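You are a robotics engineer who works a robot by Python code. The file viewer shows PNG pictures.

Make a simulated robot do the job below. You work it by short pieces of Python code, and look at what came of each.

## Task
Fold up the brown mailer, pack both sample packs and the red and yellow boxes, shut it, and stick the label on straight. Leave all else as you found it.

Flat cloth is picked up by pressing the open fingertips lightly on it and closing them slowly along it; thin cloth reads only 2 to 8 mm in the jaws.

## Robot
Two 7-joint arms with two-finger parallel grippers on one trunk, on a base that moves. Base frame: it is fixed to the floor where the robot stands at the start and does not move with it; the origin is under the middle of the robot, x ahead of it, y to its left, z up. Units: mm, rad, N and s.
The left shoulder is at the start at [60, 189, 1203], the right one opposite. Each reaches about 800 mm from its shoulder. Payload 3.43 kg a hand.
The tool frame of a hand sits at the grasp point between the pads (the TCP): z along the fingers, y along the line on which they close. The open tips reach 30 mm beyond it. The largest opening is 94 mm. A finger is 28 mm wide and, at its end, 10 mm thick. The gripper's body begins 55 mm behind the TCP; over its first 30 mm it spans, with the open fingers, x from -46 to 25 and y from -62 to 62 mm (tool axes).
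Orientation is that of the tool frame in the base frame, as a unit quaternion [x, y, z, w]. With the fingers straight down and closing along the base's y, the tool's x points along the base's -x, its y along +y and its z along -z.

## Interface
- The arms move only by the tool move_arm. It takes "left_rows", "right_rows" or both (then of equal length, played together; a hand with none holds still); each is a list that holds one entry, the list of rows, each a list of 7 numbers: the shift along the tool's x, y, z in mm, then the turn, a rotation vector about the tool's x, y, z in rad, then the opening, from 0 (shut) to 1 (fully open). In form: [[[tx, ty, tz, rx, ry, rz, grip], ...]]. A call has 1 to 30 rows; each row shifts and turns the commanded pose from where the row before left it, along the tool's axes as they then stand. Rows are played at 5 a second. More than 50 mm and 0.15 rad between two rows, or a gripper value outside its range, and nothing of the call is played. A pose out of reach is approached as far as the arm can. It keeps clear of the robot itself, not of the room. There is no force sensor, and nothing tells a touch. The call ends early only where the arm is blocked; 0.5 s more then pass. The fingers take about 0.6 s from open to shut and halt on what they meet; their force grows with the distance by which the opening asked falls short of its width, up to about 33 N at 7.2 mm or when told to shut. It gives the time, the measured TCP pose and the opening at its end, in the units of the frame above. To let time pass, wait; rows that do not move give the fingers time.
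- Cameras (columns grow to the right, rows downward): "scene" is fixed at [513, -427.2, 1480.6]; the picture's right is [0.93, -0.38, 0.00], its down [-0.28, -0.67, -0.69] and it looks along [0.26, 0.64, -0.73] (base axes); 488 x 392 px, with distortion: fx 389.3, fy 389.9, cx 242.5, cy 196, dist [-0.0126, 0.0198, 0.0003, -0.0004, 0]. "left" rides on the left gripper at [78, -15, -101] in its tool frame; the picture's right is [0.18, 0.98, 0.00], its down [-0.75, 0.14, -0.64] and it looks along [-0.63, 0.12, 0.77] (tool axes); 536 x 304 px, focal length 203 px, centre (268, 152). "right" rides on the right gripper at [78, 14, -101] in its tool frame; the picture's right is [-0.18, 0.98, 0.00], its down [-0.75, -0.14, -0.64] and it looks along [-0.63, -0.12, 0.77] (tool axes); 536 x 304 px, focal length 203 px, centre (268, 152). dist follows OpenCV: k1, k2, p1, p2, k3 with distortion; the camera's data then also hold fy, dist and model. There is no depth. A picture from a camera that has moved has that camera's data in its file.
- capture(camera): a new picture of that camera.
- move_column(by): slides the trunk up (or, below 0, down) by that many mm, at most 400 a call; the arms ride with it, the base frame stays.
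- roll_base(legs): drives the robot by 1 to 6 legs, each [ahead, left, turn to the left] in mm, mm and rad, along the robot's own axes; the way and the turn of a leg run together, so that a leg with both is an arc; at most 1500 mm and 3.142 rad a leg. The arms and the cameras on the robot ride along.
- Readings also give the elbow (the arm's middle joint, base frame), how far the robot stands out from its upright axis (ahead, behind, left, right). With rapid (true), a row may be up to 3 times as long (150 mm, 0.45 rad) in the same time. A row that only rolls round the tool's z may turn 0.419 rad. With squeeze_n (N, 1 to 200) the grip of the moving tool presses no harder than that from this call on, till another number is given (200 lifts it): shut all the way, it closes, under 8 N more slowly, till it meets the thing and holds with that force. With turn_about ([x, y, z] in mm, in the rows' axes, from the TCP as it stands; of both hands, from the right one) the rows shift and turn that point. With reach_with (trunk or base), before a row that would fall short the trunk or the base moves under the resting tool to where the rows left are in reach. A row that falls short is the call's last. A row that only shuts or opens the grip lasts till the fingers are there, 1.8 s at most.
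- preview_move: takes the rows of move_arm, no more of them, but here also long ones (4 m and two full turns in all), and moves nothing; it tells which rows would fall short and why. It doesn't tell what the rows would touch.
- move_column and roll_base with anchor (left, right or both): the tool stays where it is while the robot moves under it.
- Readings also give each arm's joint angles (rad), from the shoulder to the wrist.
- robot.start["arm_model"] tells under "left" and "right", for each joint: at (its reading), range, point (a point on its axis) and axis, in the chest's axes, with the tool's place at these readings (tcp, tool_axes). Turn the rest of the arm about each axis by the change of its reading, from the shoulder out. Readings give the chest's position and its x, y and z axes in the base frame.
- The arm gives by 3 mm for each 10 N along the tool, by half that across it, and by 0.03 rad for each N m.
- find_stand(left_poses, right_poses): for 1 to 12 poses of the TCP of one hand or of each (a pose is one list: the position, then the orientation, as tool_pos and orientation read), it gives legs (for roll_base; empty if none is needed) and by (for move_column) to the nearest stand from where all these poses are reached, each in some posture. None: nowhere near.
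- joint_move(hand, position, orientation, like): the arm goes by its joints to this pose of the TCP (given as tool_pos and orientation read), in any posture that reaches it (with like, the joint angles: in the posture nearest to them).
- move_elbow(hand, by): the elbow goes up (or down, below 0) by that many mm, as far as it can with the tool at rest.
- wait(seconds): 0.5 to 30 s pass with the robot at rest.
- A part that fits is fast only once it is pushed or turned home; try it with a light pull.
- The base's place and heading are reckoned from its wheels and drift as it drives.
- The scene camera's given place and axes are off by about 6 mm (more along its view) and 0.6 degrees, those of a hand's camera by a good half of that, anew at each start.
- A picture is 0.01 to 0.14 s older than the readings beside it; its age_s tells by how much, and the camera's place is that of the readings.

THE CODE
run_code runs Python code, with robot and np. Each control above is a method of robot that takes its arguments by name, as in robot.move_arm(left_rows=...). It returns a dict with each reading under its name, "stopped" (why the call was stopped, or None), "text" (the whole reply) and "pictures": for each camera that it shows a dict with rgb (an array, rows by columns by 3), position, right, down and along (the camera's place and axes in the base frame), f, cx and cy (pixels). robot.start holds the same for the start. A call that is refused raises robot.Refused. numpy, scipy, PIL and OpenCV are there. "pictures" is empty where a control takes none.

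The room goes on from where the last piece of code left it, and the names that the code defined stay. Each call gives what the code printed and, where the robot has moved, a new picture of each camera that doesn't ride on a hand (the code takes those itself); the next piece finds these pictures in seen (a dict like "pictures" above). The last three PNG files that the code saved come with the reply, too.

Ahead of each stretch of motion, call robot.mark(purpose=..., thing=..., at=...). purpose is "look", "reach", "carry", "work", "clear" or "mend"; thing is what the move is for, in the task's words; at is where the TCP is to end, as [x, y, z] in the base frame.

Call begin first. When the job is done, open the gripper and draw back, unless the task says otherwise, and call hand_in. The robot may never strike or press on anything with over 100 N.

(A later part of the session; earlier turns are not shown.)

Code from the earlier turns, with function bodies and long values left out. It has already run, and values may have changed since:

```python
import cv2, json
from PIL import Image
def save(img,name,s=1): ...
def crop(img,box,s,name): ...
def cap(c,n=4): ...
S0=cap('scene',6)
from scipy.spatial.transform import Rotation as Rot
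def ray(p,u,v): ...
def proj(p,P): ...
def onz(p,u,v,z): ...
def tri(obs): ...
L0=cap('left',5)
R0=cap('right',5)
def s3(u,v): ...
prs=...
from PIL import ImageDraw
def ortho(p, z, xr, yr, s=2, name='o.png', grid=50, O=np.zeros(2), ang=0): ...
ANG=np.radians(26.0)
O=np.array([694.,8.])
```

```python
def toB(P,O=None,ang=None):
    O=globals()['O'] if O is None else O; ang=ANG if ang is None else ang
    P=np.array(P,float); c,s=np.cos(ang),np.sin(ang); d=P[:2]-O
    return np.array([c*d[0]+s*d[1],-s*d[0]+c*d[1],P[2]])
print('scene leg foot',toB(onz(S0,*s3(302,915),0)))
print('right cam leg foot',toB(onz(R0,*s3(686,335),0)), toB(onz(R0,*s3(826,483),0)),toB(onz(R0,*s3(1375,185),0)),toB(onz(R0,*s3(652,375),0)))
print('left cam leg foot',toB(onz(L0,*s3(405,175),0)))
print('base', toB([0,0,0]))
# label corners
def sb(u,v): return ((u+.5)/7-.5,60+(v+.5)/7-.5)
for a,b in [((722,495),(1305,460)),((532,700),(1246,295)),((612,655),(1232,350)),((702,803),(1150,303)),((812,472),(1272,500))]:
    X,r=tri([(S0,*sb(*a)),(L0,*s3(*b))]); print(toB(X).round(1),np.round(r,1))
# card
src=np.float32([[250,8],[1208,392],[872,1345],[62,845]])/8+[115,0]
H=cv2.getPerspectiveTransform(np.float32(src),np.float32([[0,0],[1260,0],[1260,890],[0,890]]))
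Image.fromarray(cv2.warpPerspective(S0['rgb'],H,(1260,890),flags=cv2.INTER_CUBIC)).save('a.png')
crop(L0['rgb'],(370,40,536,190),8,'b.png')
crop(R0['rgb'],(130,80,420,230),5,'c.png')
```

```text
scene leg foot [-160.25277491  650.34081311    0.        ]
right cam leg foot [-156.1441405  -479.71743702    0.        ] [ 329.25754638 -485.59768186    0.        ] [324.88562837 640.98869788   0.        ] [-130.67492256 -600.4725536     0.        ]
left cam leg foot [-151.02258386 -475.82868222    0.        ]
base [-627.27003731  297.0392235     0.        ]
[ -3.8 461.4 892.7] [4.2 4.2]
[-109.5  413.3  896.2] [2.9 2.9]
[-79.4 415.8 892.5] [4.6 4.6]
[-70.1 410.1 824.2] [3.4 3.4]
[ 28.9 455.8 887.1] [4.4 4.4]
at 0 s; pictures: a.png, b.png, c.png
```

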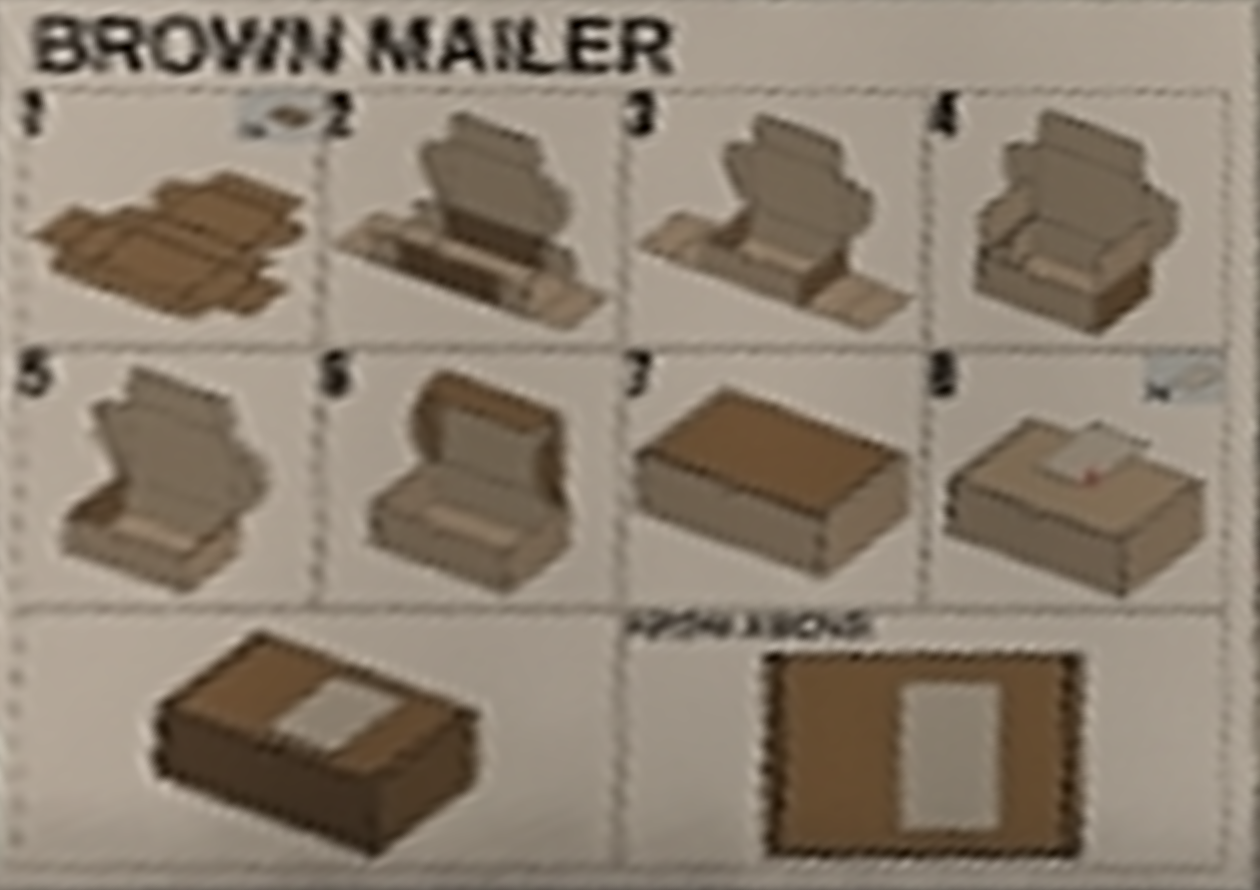

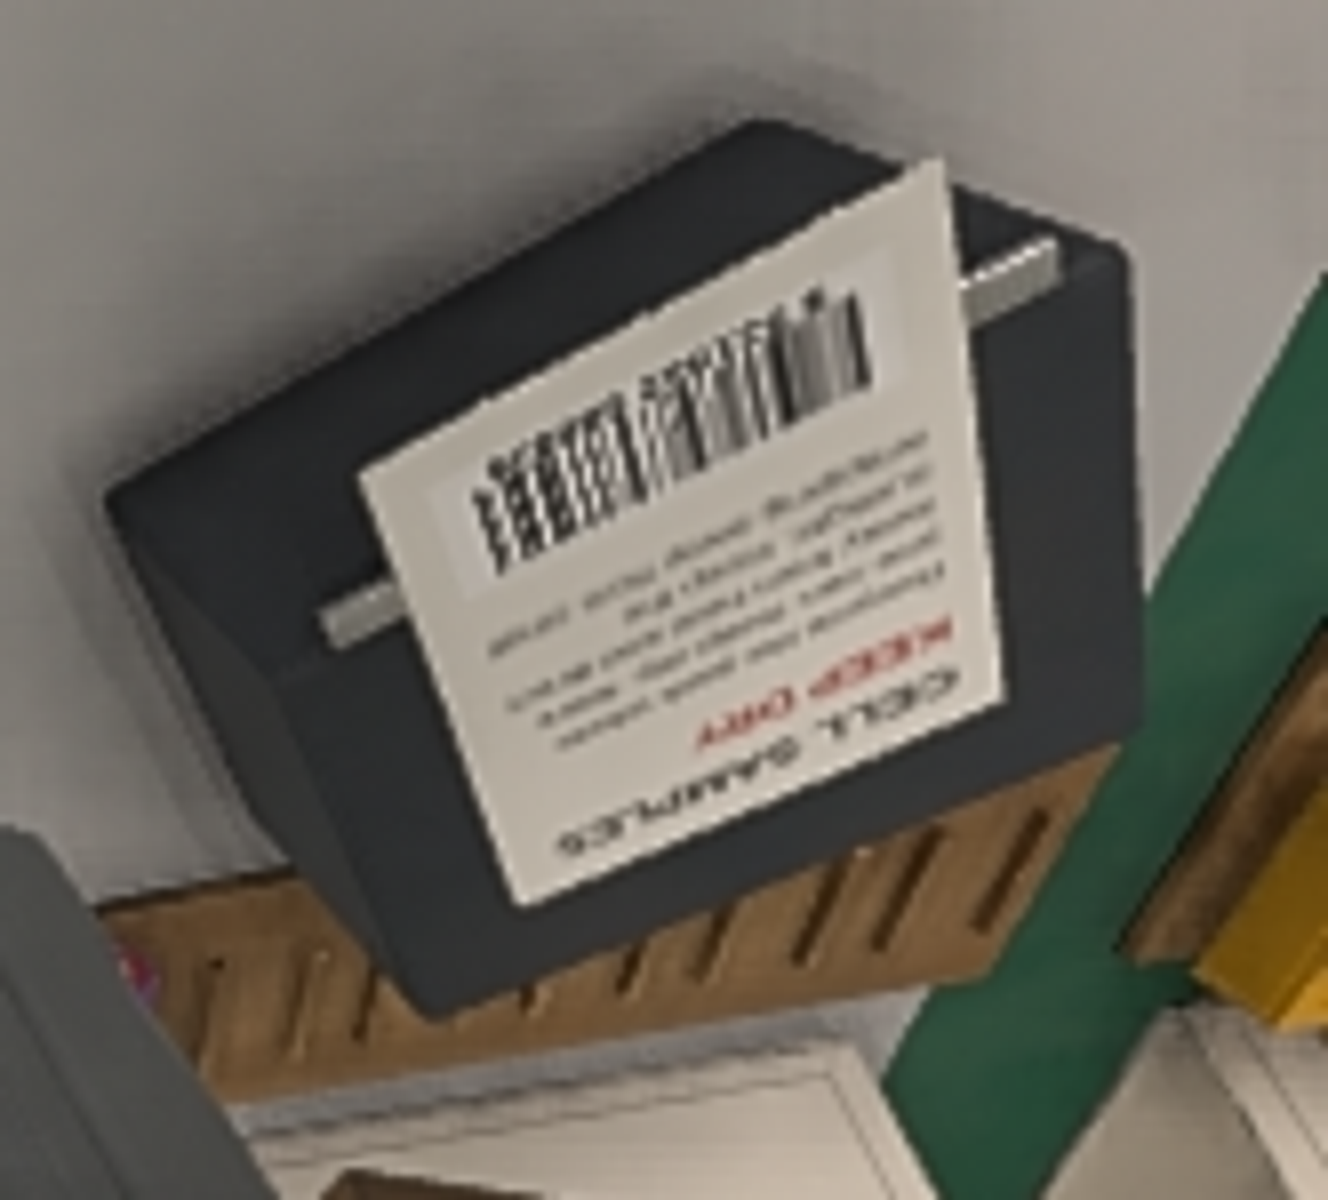

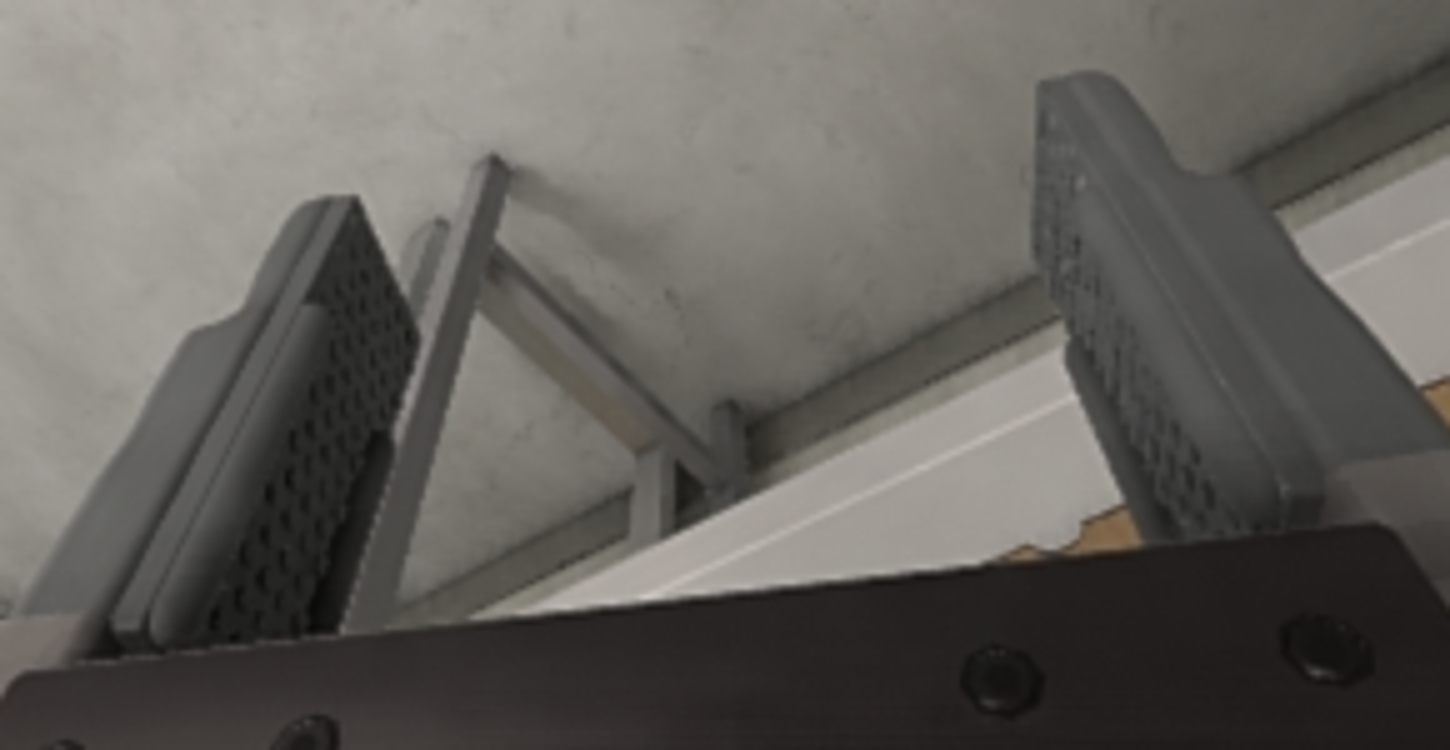

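```python
def fromB(P):
    P=np.array(P,float); c,s=np.cos(ANG),np.sin(ANG)
    return np.array([O[0]+c*P[0]-s*P[1],O[1]+s*P[0]+c*P[1],P[2]])
tgt=fromB([-460,0,0])[:2]-np.array([1.1,0.1]); phi=ANG-0.003
M=np.array([[np.sin(phi),-(1-np.cos(phi))],[1-np.cos(phi),np.sin(phi)]])/phi
a,l=np.linalg.solve(M,tgt); print(a,l,phi)
robot.mark(purpose='reach',thing='brown mailer',at=fromB([-43,153,1020]).round().tolist())
r=robot.roll_base(legs=[[float(a),float(l),float(phi)]])
print(r['text'])
last=r
L1=cap('left',3);R1=cap('right',3);S1=cap('scene',3)
save(L1['rgb'],'a.png',3);save(R1['rgb'],'b.png',3);save(S1['rgb'],'c.png',3)
```

```text
231.036335317075 -253.4456789527038 0.4507856055185257
time: 2.7
left_tool_pos: [586.9, 126.9, 1020.4]
left_orientation: [-0.223, 0.975, 0.0, -0.002]
left_width: 93.7
left_joint angles: [-0.101, 0.37, 0.393, 1.852, 0.0, 0.529, 0.101]
left_elbow: [429.1, 67.9, 1444.1]
right_tool_pos: [627.9, -207.6, 973.3]
right_orientation: [-0.224, 0.975, 0.0, -0.002]
right_width: 94.0
right_joint angles: [-0.091, 0.267, 0.524, 2.224, 0.002, 0.129, 0.091]
right_elbow: [568.0, -241.9, 1443.2]
trunk travel left (down, up): [-775.0, 215.0]
robot x, y, heading: [275.4, -192.5, 0.45]
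stands out: [465.0, 253.0, 260.0, 261.0]
chest position: [279.4, -191.4, 1203.4]
chest axes: [[0.9, 0.436, -0.0021], [-0.436, 0.9, 0.0005], [0.0021, 0.0005, 1.0]]
at 3 s; pictures: scene, a.png, b.png, c.png
```

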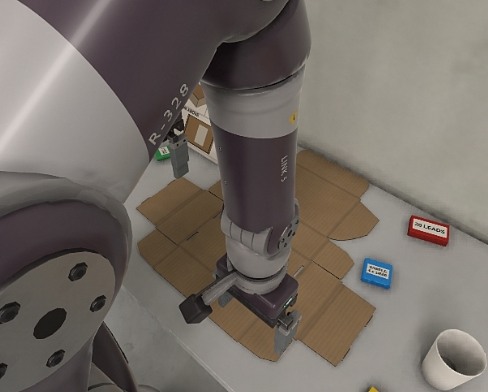

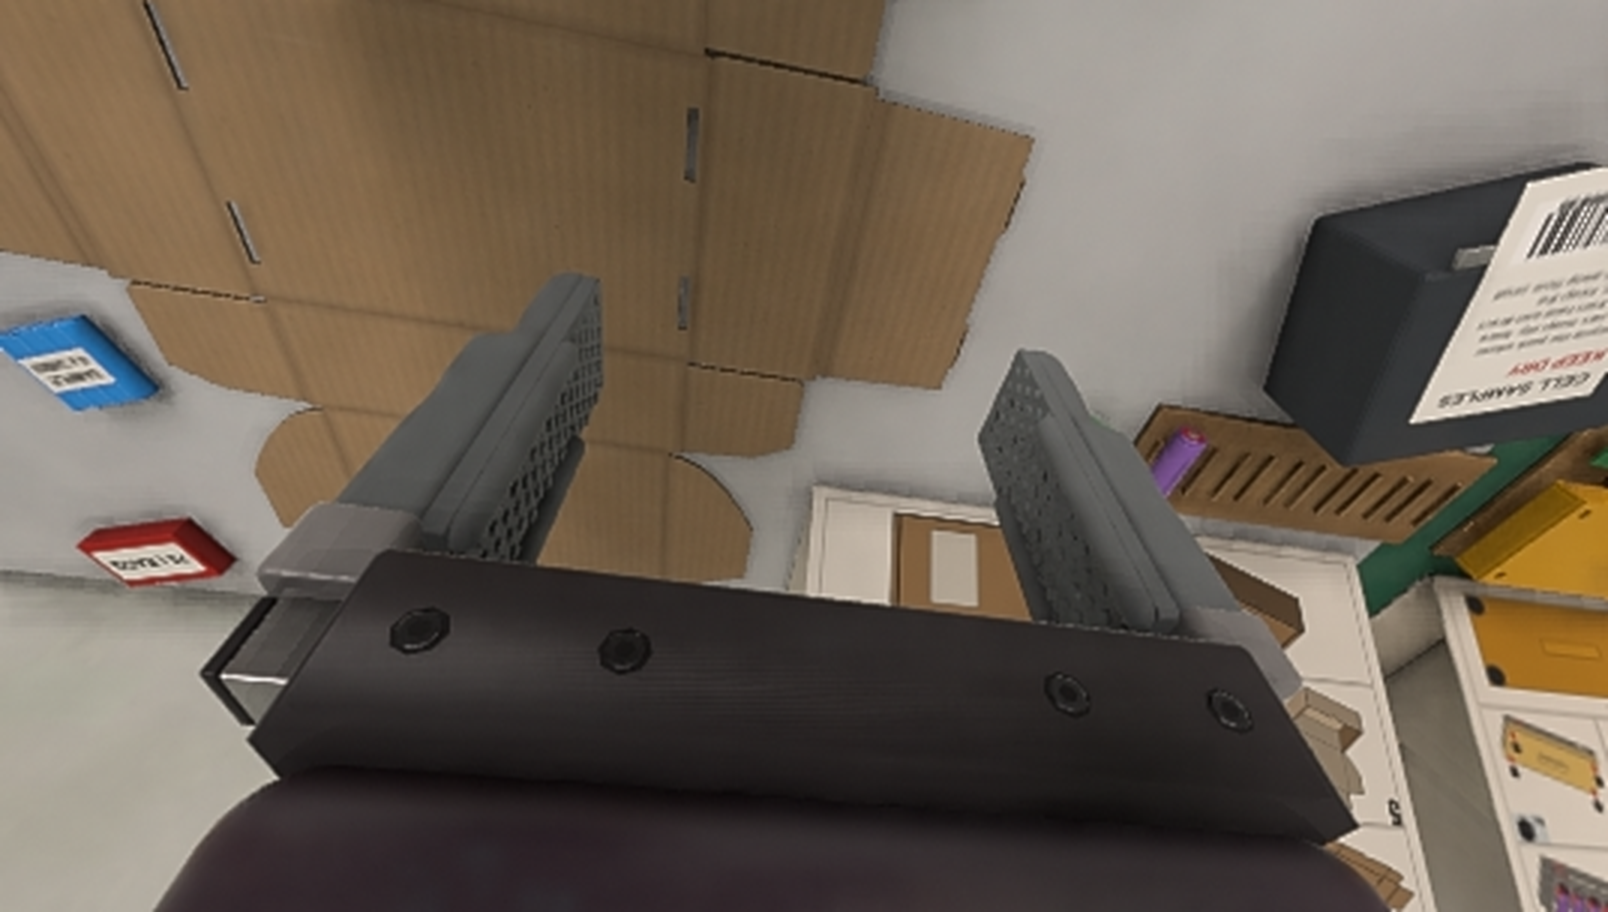

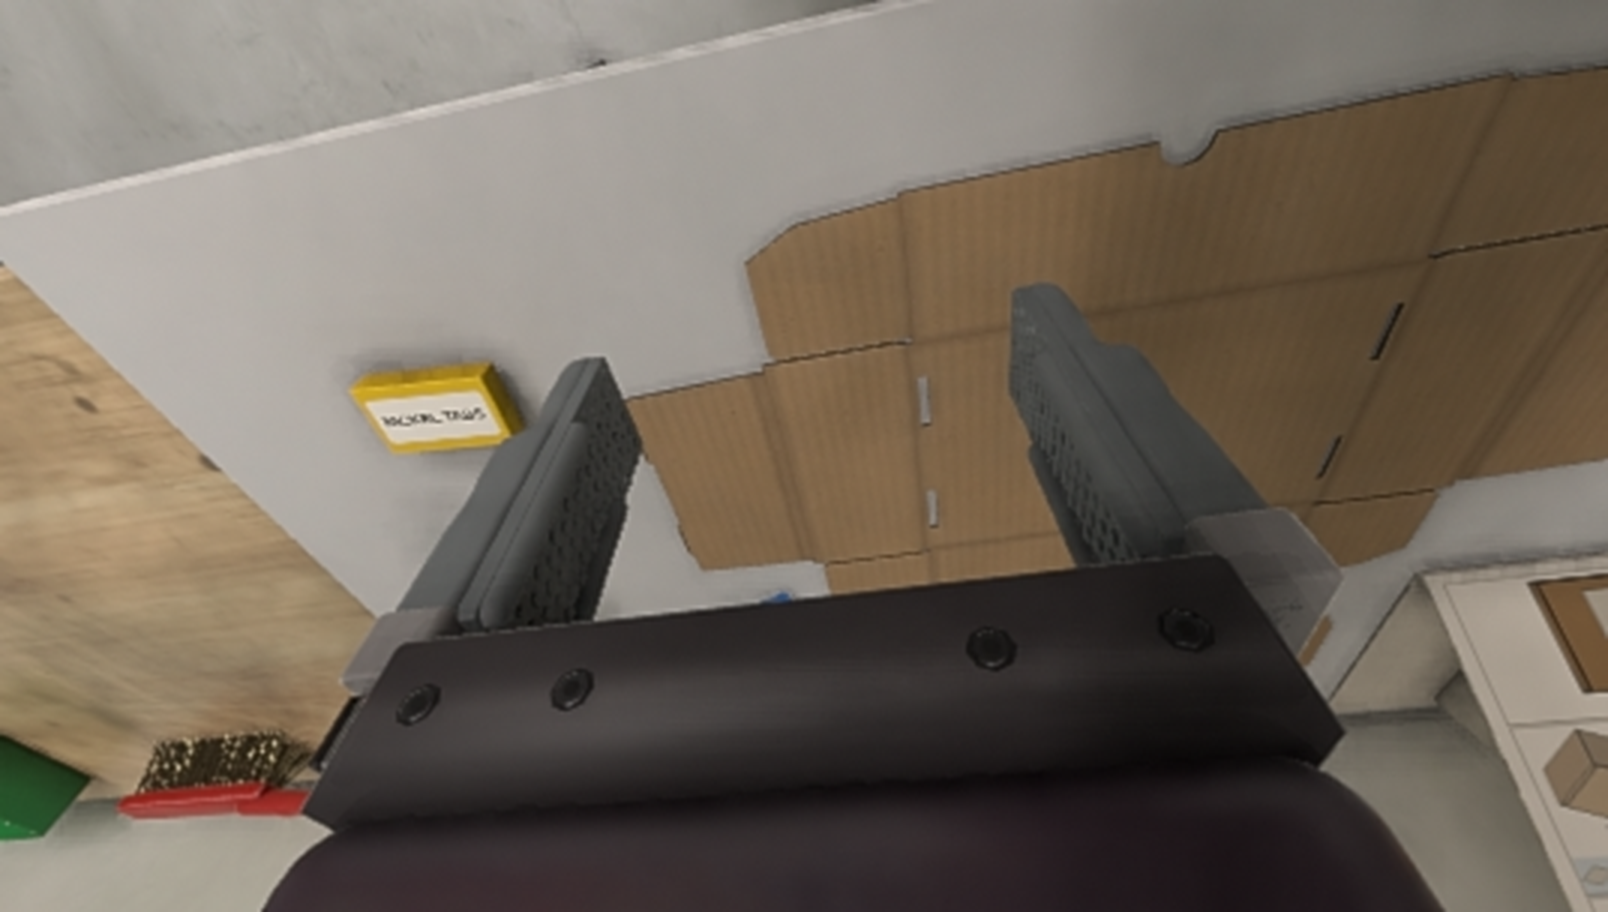

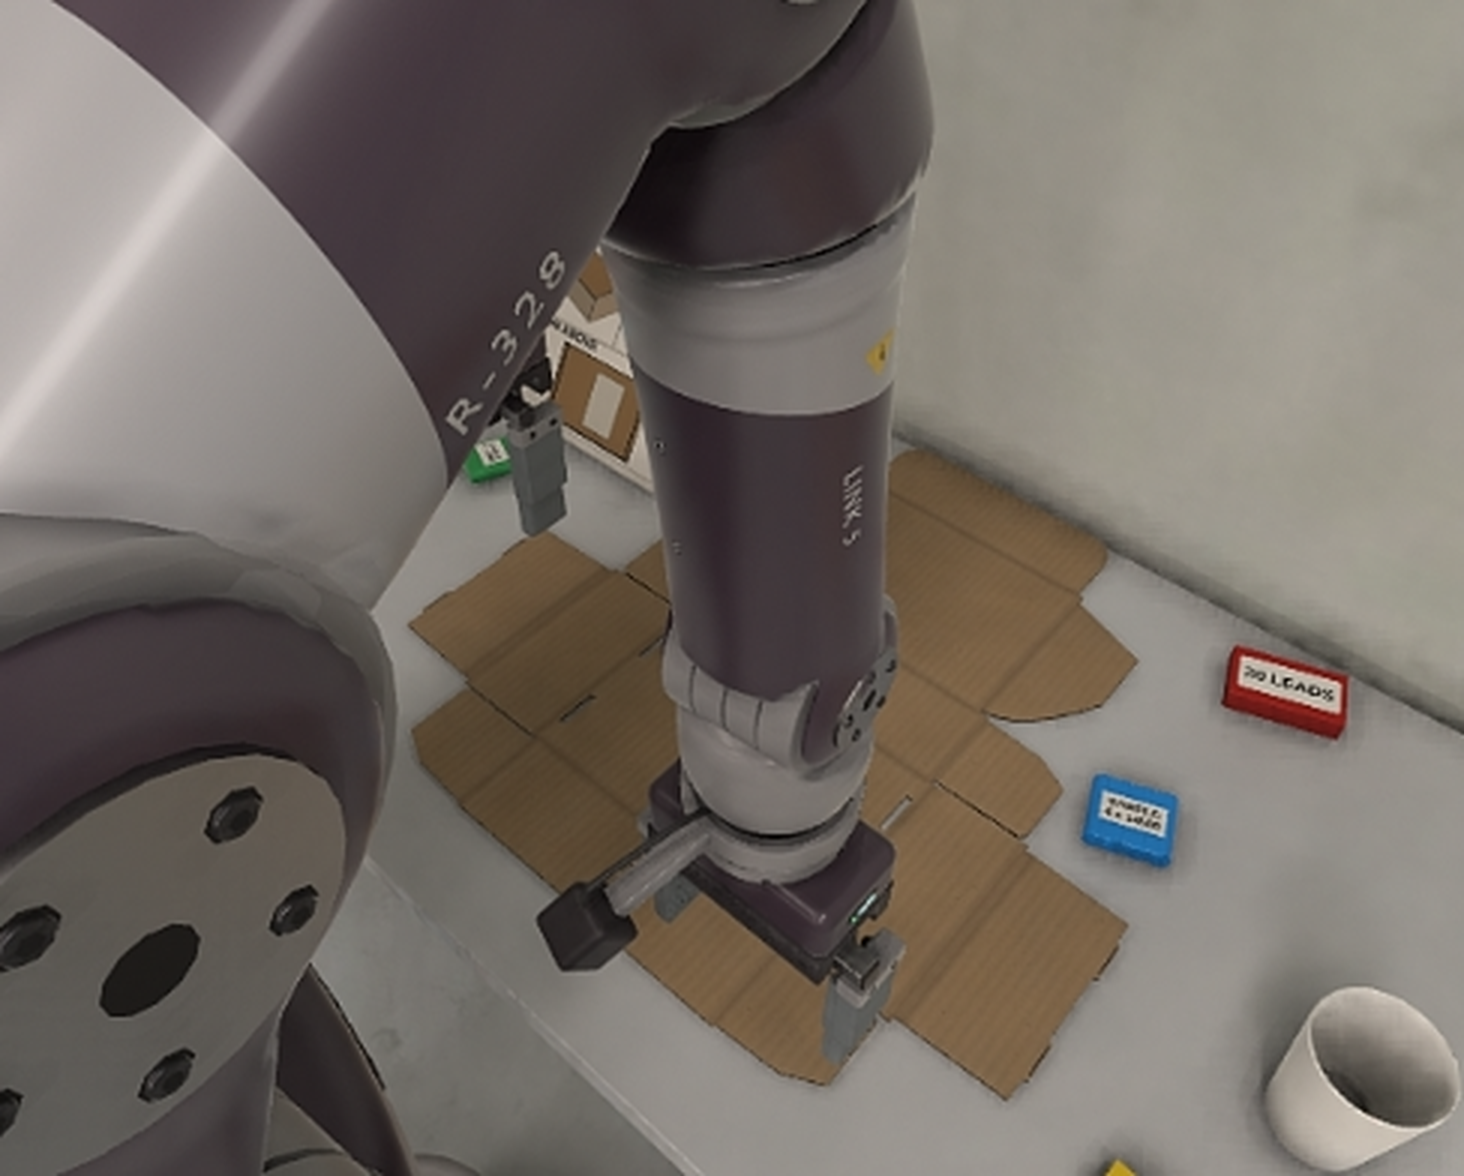

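```python
ortho(L1,813,(-220,320),(-340,340),2.3,'a.png',20,O,ANG)
ortho(R1,813,(-240,160),(-420,260),2.3,'b.png',20,O,ANG)
```

```text
at 3 s; pictures: a.png, b.png
```

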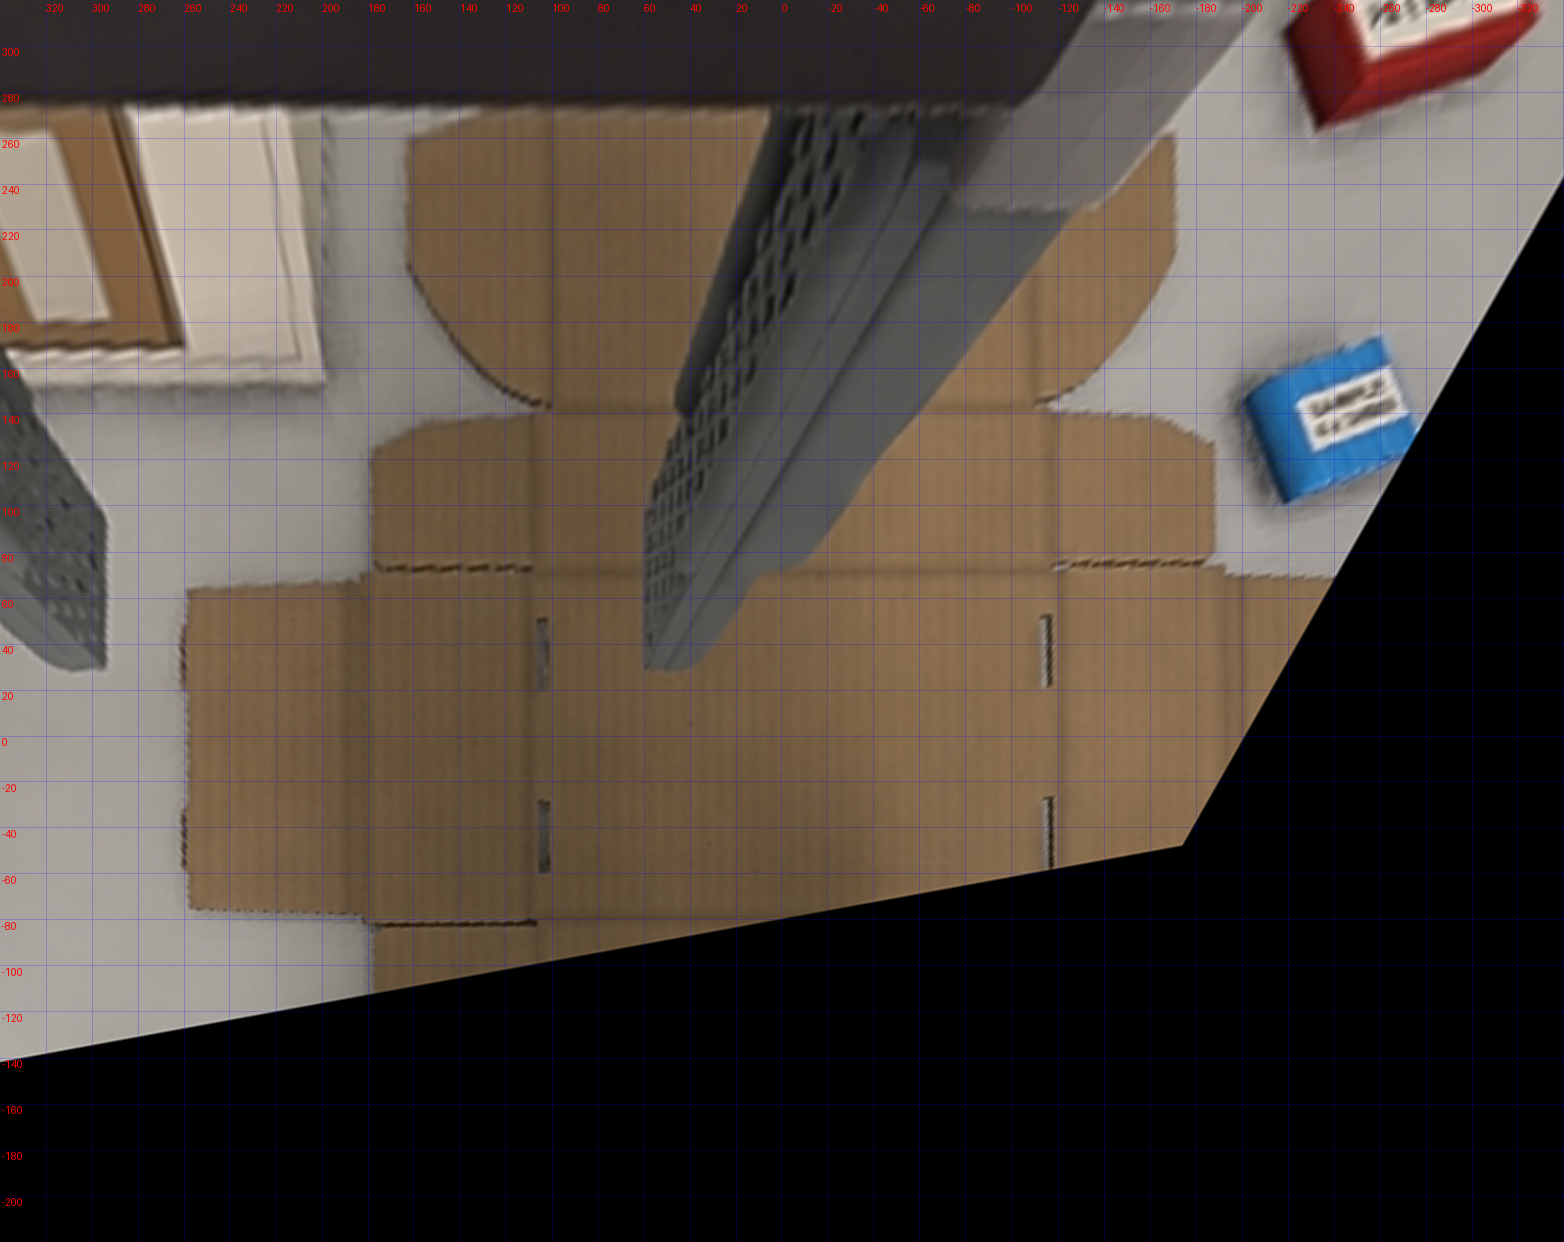

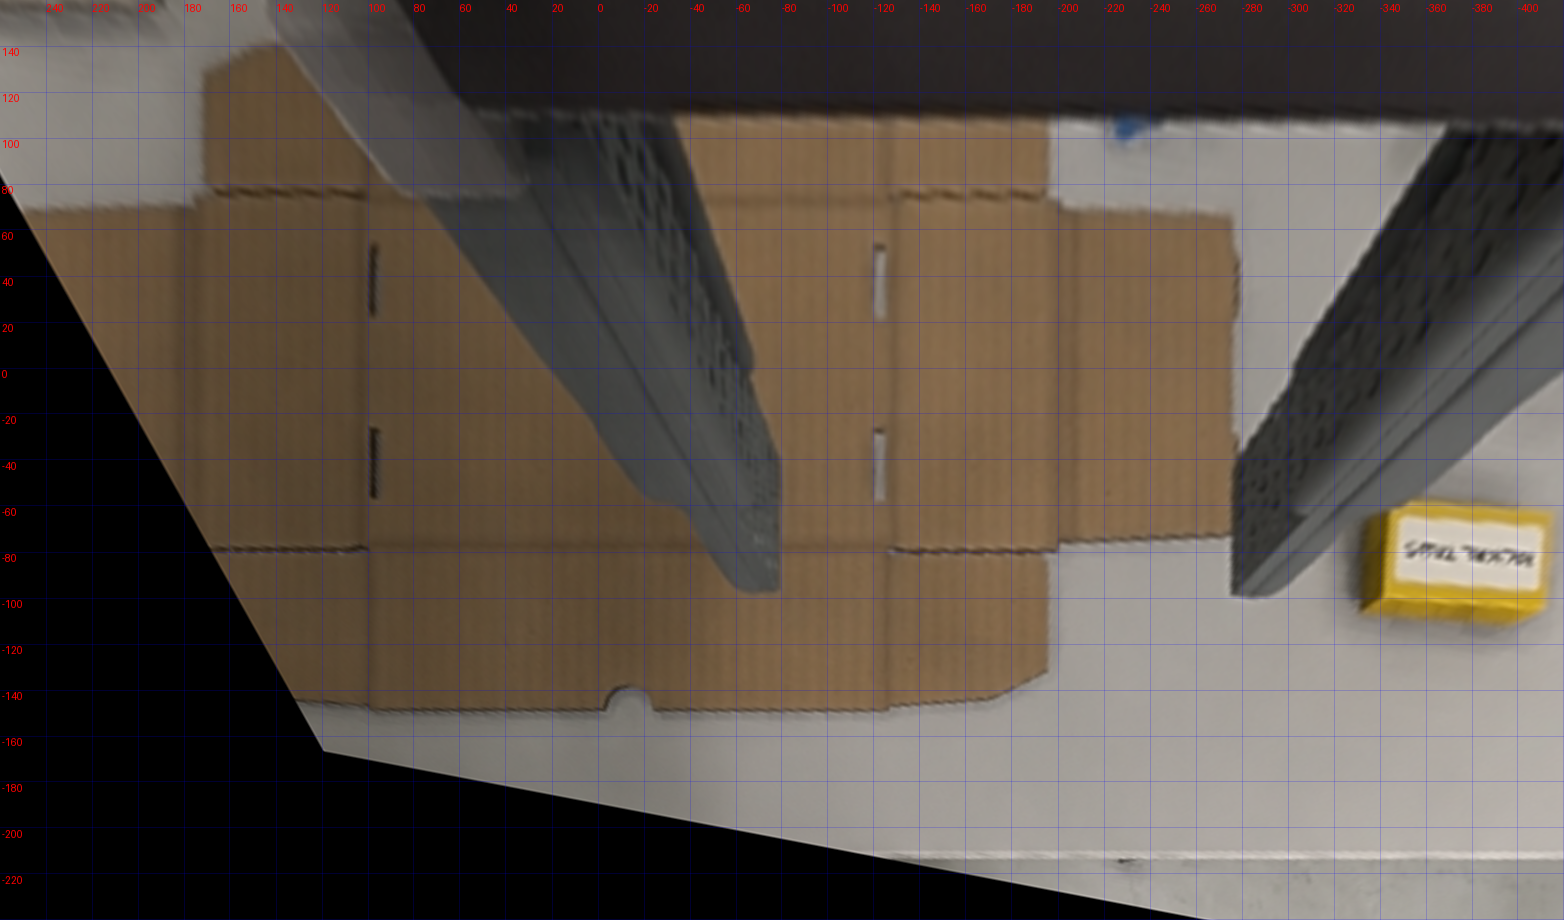

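```python
def state():
    r=robot.capture(camera='left'); return r
r=state(); print(r['text'])
def pose_of(r,h): return np.array(r[h+'_tool_pos'],float), Rot.from_quat(r[h+'_orientation']).as_matrix()
def overlay(p,pts,box,s,name=None,lines=None):
    x0,y0,x1,y1=box
    im=Image.fromarray(p['rgb'][y0:y1,x0:x1]).resize(((x1-x0)*s,(y1-y0)*s),Image.BICUBIC)
    d=ImageDraw.Draw(im)
    f=lambda uv:((uv[0]-x0+.5)*s-.5,(uv[1]-y0+.5)*s-.5)
    if pts is not None and len(pts):
        for uv in proj(p,pts):
            u,v=f(uv); d.ellipse([u-3,v-3,u+3,v+3],outline=(255,0,0))
    if lines:
        for ln in lines:
            d.line([f(uv) for uv in proj(p,ln)],fill=(0,255,255))
    if name: im.save(name)
    return im
for h,p,n in(('left',L1,'a.png'),('right',R1,'b.png')):
    P,Rm=pose_of(last,h)
    print(h,Rm.T@(p['position']-P),Rm.T@p['right'],Rm.T@p['down'],Rm.T@p['along'])
    pts=[P+Rm@np.array([x,y,30]) for x in(-14,14) for y in (-47,47)]
    overlay(p,pts,(120,80,430,250),5,n)
```

```text
taken
left [ 77.01661265 -11.89271321 -99.81114541] [ 1.84385983e-01  9.82870743e-01 -2.04746701e-04] [-0.75391221  0.14113875 -0.64171849] [-0.63057896  0.11845148  0.76695338]
right [  78.1824836    15.92920649 -101.28188208] [-1.85581302e-01  9.82633732e-01  5.56551176e-04] [-0.75178237 -0.14158826 -0.6440615 ] [-0.63275321 -0.12001335  0.76493292]
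at 3 s; pictures: a.png, b.png
```

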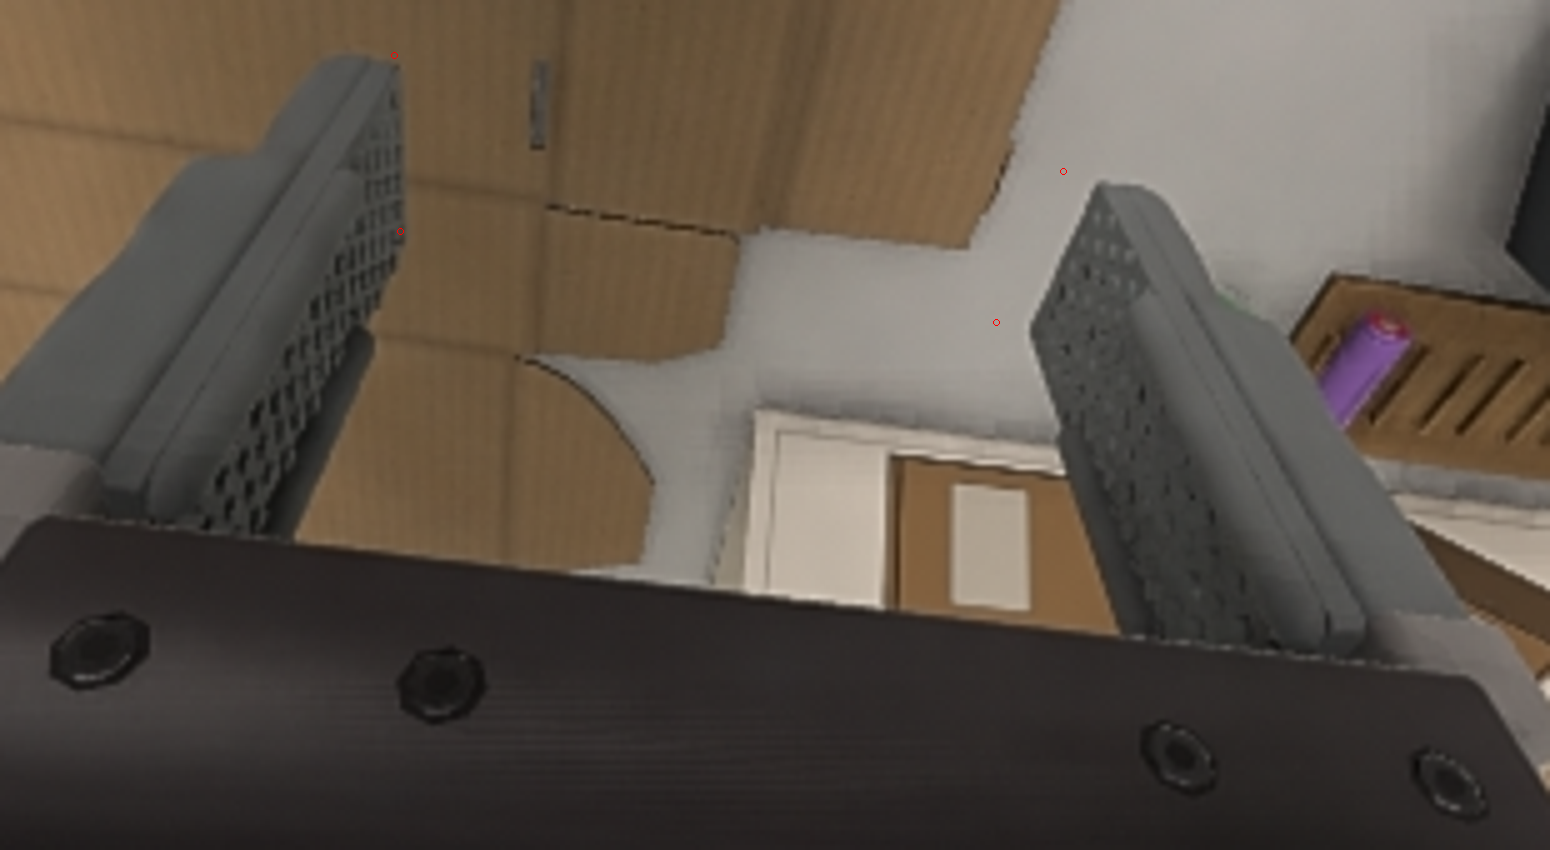

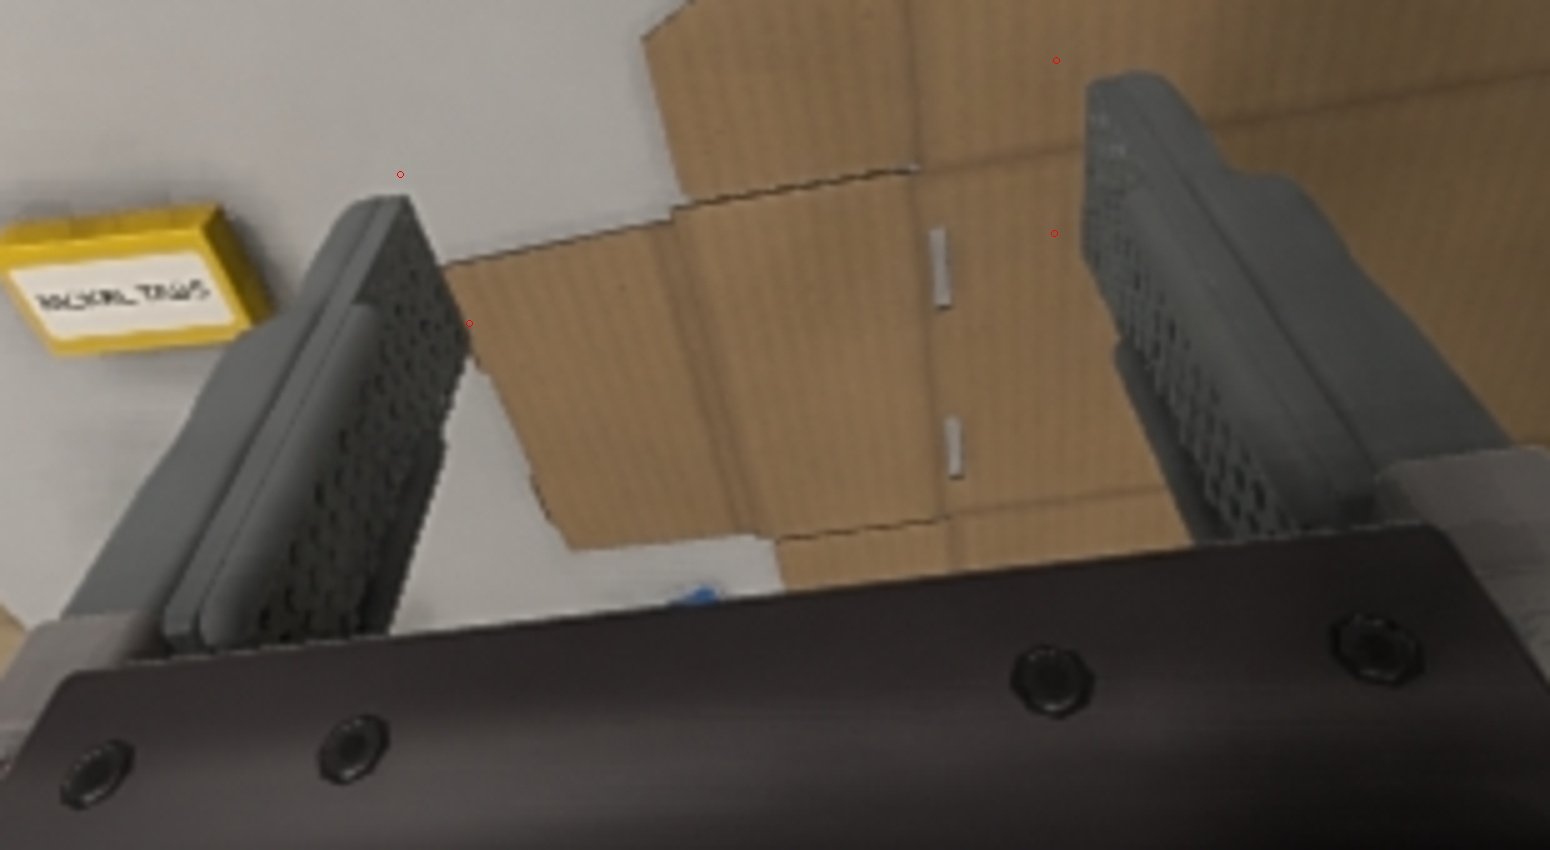

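```python
print(r.keys())
last=robot.wait(seconds=0.5); print(last['text'])
L1=cap('left',3);R1=cap('right',3)
for h,p,p0 in(('left',L1,L0),('right',R1,R0)):
    P,Rm=pose_of(last,h)
    print(h,Rm.T@(p['position']-P),Rm.T@p['right'],Rm.T@p['down'],Rm.T@p['along'])
    P,Rm=pose_of(robot.start,h); p=p0
    print(h,Rm.T@(p['position']-P),Rm.T@p['right'],Rm.T@p['down'],Rm.T@p['along'])
print(L1['position'],R1['position'])
```

```text
dict_keys(['stopped', 'text', 'taken', 'pictures'])
time: 3.2
left_tool_pos: [586.1, 128.4, 1020.4]
left_orientation: [-0.223, 0.975, 0.0, -0.001]
left_width: 93.7
left_joint angles: [-0.101, 0.37, 0.393, 1.852, 0.0, 0.529, 0.101]
left_elbow: [429.1, 67.9, 1444.1]
right_tool_pos: [627.0, -207.3, 972.9]
right_orientation: [-0.224, 0.975, 0.0, -0.001]
right_width: 94.0
right_joint angles: [-0.091, 0.267, 0.524, 2.224, 0.0, 0.129, 0.091]
right_elbow: [567.2, -243.2, 1443.3]
trunk travel left (down, up): [-775.0, 215.0]
robot x, y, heading: [275.4, -192.5, 0.45]
stands out: [464.0, 253.0, 260.0, 260.0]
chest position: [279.6, -190.3, 1202.6]
chest axes: [[0.9, 0.436, -0.0015], [-0.436, 0.9, 0.0001], [0.0014, 0.0006, 1.0]]
left [  76.7540773   -13.63573411 -100.25666248] [ 1.85364525e-01  9.82677527e-01 -2.00549205e-04] [-0.75375533  0.14208632 -0.64170724] [-0.63055237  0.1190831   0.76692548]
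left [  76.4002474   -13.5        -100.04739975] [0.18349723 0.983      0.001567  ] [-0.7517133   0.1413     -0.64410471] [-0.63343113  0.1169      0.76493467]
right [  78.68389172   14.44440179 -101.74042678] [-1.85177342e-01  9.82718436e-01  7.79100162e-04] [-0.75424376 -0.14168349 -0.6411343 ] [-0.62987351 -0.11933012  0.76752085]
right [  77.2012458    13.6        -100.54579875] [-0.18310303  0.9831      0.0013338 ] [-0.75301569 -0.1394     -0.64290732] [-0.63193294 -0.1187      0.76583767]
[ 523.1   82.8 1120.8] [ 550.1 -228.6 1074.8]
at 3 s; pictures: scene
```

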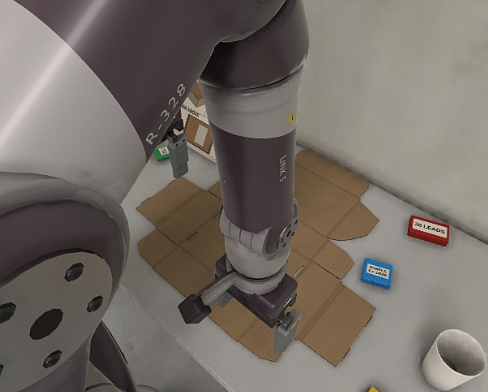

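```python
from scipy.optimize import least_squares
def unit(v): v=np.array(v,float); return v/np.linalg.norm(v)
def nomcam(h):
    s=1 if h=='left' else -1
    pos=np.array([77.5,-14.2*s,-101.])
    right=unit([0.1845*s,0.9828,0]); along=unit([-0.631,0.1185*s,0.7665]); along=unit(along-right*(right@along)); down=np.cross(along,right)
    return pos,np.stack([right,down,along],1)
def camR(p): 
    M=np.stack([p['right'],p['down'],p['along']],1); return Rot.from_matrix(M).as_matrix()
def corr(p,x):
    # correction in the camera's own axes: shift x[:3], turn x[3:]
    Rc=camR(p); q=dict(p); q['position']=np.array(p['position'])+Rc@x[:3]
    R2=Rc@Rot.from_rotvec(x[3:6]).as_matrix(); q['right'],q['down'],q['along']=R2.T; return q
def nomp(h):
    pos,Rc=nomcam(h); return dict(position=pos,right=Rc[:,0],down=Rc[:,1],along=Rc[:,2],f=203.3,cx=268.,cy=152.)
c5=lambda u,v:np.array([120+(u+.5)/5-.5,80+(v+.5)/5-.5])
G={'left':[(398,65),(404,252),(1101,183),(1031,330),(100,650),(441,684),(1179,757),(1450,782)],
   'right':[(407,195),(470,343),(1088,83),(1083,258),(97,774),(353,749),(1053,680),(1377,648)]}
def o2px(p,col,row,xr1,yr1,s):
    return proj(p,fromB([xr1-row/s,yr1-col/s,813]))[0]
# model features: name -> (u,v) with symmetric sign
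obs=[]
def add(tag,p,xr1,yr1,s,d):
    for (n,sg),(c,r_) in d.items(): obs.append((tag,p,n,sg,o2px(p,c,r_,xr1,yr1,s)))
add('S',S0,420,340,2.3,{('sf',1):(522,875),('sn',1):(522,1060),('sf',-1):(1036,873),('sn',-1):(1037,1059),('if',1):(160,806),('in',1):(163,1131),('if',-1):(1395,803),('in',-1):(1398,1127),('fe',1):(353,1270),('fe',-1):(1214,1267),('be',1):(347,665),('be',-1):(1208,665),('l1',1):(382,347),('l1',-1):(1168,350),('l2',1):(383,475),('l2',-1):(1168,482),('no',0):(785,1286),('fc',1):(522,1308),('fc',-1):(1048,1307)})
add('L',L1,320,340,2.3,{('sf',1):(543,653),('sn',1):(544,836),('sf',-1):(1046,650),('if',1):(188,590),('in',1):(190,908),('be',1):(371,450),('be',-1):(1214,445),('l1',1):(406,137),('l1',-1):(1175,131),('l2',1):(407,264),('l2',-1):(1175,258)})
add('R',R1,160,260,2.3,{('sf',1):(373,280),('sn',1):(374,463),('sf',-1):(879,281),('sn',-1):(879,464),('if',-1):(1231,216),('fe',-1):(1048,671),('be',1):(203,72),('no',0):(629,686),('fc',1):(370,709),('fc',-1):(888,710)})
add('L0',L0,100,680,1.4,{('if',1):(586,48),('in',1):(588,244),('sf',1):(803,90),('sn',1):(804,200),('fe',1):(700,326),('fe',-1):(1216,320),('in',-1):(1327,237),('no',0):(957,335)})
names=['sf','sn','if','in','fe','be','l1','l2','no','fc']
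m0=np.array([[40,110],[-40,110],[69,265],[-69,265],[-130,185],[130,185],[265,168],[210,168],[-138,0],[-147,113]],float)
def unpack(x): return dict(L=x[0:6],R=x[6:12],S=x[12:18],b0=x[18:21],b1=x[21:24],z=x[24],g=x[25:32],m=m0+x[32:].reshape(-1,2))
def resid(x):
    q=unpack(x); out=[]
    for k,sg in(('L',3),('R',3),('S',6)):
        out+=list(q[k][:3]/sg)+list(q[k][3:]/(0.002*sg))
    g=q['g']; a=13.5+g[0]; b=47+g[1]; zt=30+g[2]
    pts=[[a,-b,zt],[-a,-b,zt],[a,b,zt],[-a,b,zt]]+[[25+g[3],y,-62+g[4]] for y in(-42-g[5],-22-g[6],22+g[6],42+g[5])]
    out+=[g[0]/1,g[1]/2,g[2]/.5,g[3]/1,g[4]/10,g[5]/10,g[6]/10]
    for h,k in(('left','L'),('right','R')):
        uv=proj(corr(nomp(h),q[k]),pts)
        out+=list(((uv-np.array([c5(*t) for t in G[h]]))/0.5).ravel())
    for tag,p,n,sg,uv in obs:
        m=q['m'][names.index(n)]; bb=q['b0'] if tag in('S','L0') else q['b1']
        c,s=np.cos(bb[2]),np.sin(bb[2]); u,v=m[0],m[1]*sg
        P=fromB([bb[0]+c*u-s*v,bb[1]+s*u+c*v,813+q['z']])
        out+=list((proj(corr(p,q[tag[0]]),P)[0]-uv)/0.5)
    m=q['m']; out+=[(m[0,0]+m[1,0])/.05]+list(x[32:]/20)+list((q['b1']-q['b0'])/np.array([8,8,.01]))
    return np.array(out)
sol=least_squares(resid,np.zeros(52)); q=unpack(sol.x)
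np.set_printoptions(precision=3,suppress=True,linewidth=150)
for k,v in q.items(): print(k,v)
print(np.sqrt(np.mean(sol.fun**2)),np.abs(sol.fun).max())
print(np.sqrt(np.diag(np.linalg.inv(sol.jac.T@sol.jac)))[:32])
```

```text
L [-0.289 -1.82   2.126  0.001 -0.005  0.006]
R [-0.898 -2.261 -1.34   0.007 -0.001 -0.005]
S [ 2.943  1.904 -1.16  -0.01   0.006  0.001]
b0 [ -0.277 -10.236   0.002]
b1 [ -2.344 -10.022   0.002]
z -8.466916161379142
g [ 0.757  2.091 -0.083 -0.316 -3.898 -1.558  0.207]
m [[  40.338  111.684]
 [ -40.338  111.939]
 [  70.618  268.447]
 [ -70.675  268.704]
 [-131.274  187.428]
 [ 131.015  186.864]
 [ 268.966  170.308]
 [ 212.647  169.948]
 [-138.864    0.   ]
 [-148.95   115.263]]
0.5160112886833899 2.8616748081182664
[0.283 0.556 1.772 0.003 0.002 0.001 0.258 0.552 1.815 0.003 0.002 0.001 3.085 2.658 1.935 0.003 0.004 0.003 1.957 1.01  0.003 1.371 0.396 0.002
 1.968 0.223 0.608 0.493 0.636 1.191 0.758 0.424]
at 3 s; pictures: none, as the robot has not moved
```

```python
CAL={'left':q['L'].copy(),'right':q['R'].copy(),'scene':q['S'].copy()}
O0,ANG0=O.copy(),ANG
O=fromB([q['b1'][0],q['b1'][1],0])[:2]; ANG=ANG0+q['b1'][2]; ZT=803.
RW=Rot.from_rotvec([0,0,ANG]).as_matrix(); OW=np.array([O[0],O[1],ZT])
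def W2B(p): return OW+RW@np.array(p,float)
def B2W(p): return RW.T@(np.array(p,float)-OW)
SC_OFF=np.array([*(q['b1'][:2]-q['b0'][:2]),0])
def wcam(p,c):
    p=corr(p,CAL[c]); p['position']=B2W(p['position'])+(SC_OFF if c=='scene' else 0)
    for k in('right','down','along'): p[k]=RW.T@p[k]
    return p
def capw(c,n=2): return wcam(cap(c,n),c)
def orth(p,z,xr,yr,s=2,name=None,grid=20): return ortho(p,z,xr,yr,s,name,grid,np.zeros(2),0)
D0=np.diag([-1.,1,-1])
def rx(a): return Rot.from_rotvec([np.radians(a),0,0]).as_matrix()
def ry(a): return Rot.from_rotvec([0,np.radians(a),0]).as_matrix()
def rz(a): return Rot.from_rotvec([0,0,np.radians(a)]).as_matrix()
def ori(yaw=0,fwd=0,lef=0):
    # fingers down, turned by yaw; then leaning to point forward (+u) by fwd and to the left (+v) by lef
    return rx(lef)@ry(-fwd)@rz(yaw)@D0
def meas(h,r=None):
    P,Rm=pose_of(r or last,h); return B2W(P),RW.T@Rm
cmd={h:[*meas(h),1.0] for h in('left','right')}
def tip(p,R,g,fy=0,fx=0,fz=30):
    # pose whose tool point (fx,fy,fz) is at p
    return [np.array(p,float)-R@np.array([fx,fy,fz],float),R,g]
def lerp(a,b,t):
    rv=Rot.from_matrix(a[1].T@b[1]).as_rotvec()
    return [a[0]+(b[0]-a[0])*t,a[1]@Rot.from_rotvec(rv*t).as_matrix(),a[2]+(b[2]-a[2])*t]
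def dist(a,b,step,astep):
    return max(np.linalg.norm(a[0]-b[0])/step,np.linalg.norm(Rot.from_matrix(a[1].T@b[1]).as_rotvec())/astep)
def plan(wps,step=40,astep=0.14,smooth=0,start=None):
    # wps: {hand:[poses]} of equal count; returns {hand:[row poses]}
    hs=list(wps); n=len(wps[hs[0]]); seq={h:[(start or cmd)[h]]+list(wps[h]) for h in hs}
    for it in range(smooth):
        for h in hs:
            s=seq[h]; o=[s[0]]
            for i in range(len(s)-1):
                if i>0:o.append(lerp(s[i],s[i+1],.25))
                if i<len(s)-2:o.append(lerp(s[i],s[i+1],.75))
            seq[h]=o+[s[-1]]
    n=len(seq[hs[0]])-1
    d=[max(max(dist(seq[h][i],seq[h][i+1],step,astep),abs(seq[h][i][2]-seq[h][i+1][2])/.35,1e-6) for h in hs) for i in range(n)]
    T=np.concatenate([[0],np.cumsum(d)]); N=max(1,int(np.ceil(T[-1]-1e-6))); out={h:[] for h in hs}
    for t in np.linspace(0,T[-1],N+1)[1:]:
        i=min(np.searchsorted(T,t-1e-9)-1,n-1); i=max(i,0)
        for h in hs: out[h].append(lerp(seq[h][i],seq[h][i+1],min(1,(t-T[i])/d[i])))
    return out
def rows_of(start,ps):
    rows=[];a=start
    for b in ps:
        rows.append([*map(float,a[1].T@(b[0]-a[0])),*map(float,Rot.from_matrix(a[1].T@b[1]).as_rotvec()),float(np.clip(b[2],0,1))]); a=b
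    return rows
def report():
    for h in('left','right'):
        P,Rm=meas(h); e=P-cmd[h][0]; er=np.degrees(Rot.from_matrix(Rm@cmd[h][1].T).as_rotvec())
        print(h,'tcp',P.round(1),'err',e.round(1),'rot',er.round(1),'w',last[h+'_width'],'q',np.round(last[h+'_joint angles'],2))
def play(pl,quiet=False,**kw):
    global last
    hs=list(pl); N=len(pl[hs[0]])
    for i in range(0,N,30):
        a={h+'_rows':[rows_of(cmd[h],pl[h][i:i+30])] for h in hs}
        last=robot.move_arm(**a,**kw)
        for h in hs: cmd[h]=list(pl[h][i:i+30][-1])
        if last['stopped']:
            print('STOPPED',last['stopped']); print(last['text']); report(); raise RuntimeError('stopped')
    if not quiet: report()
def prev(pl,start=None):
    hs=list(pl); N=len(pl[hs[0]]); idx=np.unique(np.linspace(0,N-1,min(N,30)).round().astype(int))
    r=robot.preview_move(**{h+'_rows':[rows_of((start or cmd)[h],[pl[h][i] for i in idx])] for h in hs}); print(N,'rows:',r['text']); return r
def go(step=40,astep=.14,smooth=0,quiet=False,kw={},**wps): play(plan(wps,step,astep,smooth),quiet,**kw)
def mark(purpose,thing,p): robot.mark(purpose=purpose,thing=thing,at=[float(round(x)) for x in W2B(p)])
HL=tip([45,55,30],ori(0),0.9)
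HR=tip([-156,-65,28],ori(90,2.5),0.9,fy=0.9*47+2)
pl=plan({'left':[HL],'right':[HR]}); r=prev(pl); print(r.keys()); report()
```

```text
12 rows: every row is in reach
dict_keys(['stopped', 'text', 'every row is in reach', 'pictures'])
left tcp [-41.5 165.6 217.4] err [0. 0. 0.] rot [0. 0. 0.] w 93.7 q [-0.1   0.37  0.39  1.85  0.    0.53  0.1 ]
right tcp [-152.6 -153.8  169.9] err [0. 0. 0.] rot [0. 0. 0.] w 94.0 q [-0.09  0.27  0.52  2.22  0.    0.13  0.09]
at 3 s; pictures: scene
```

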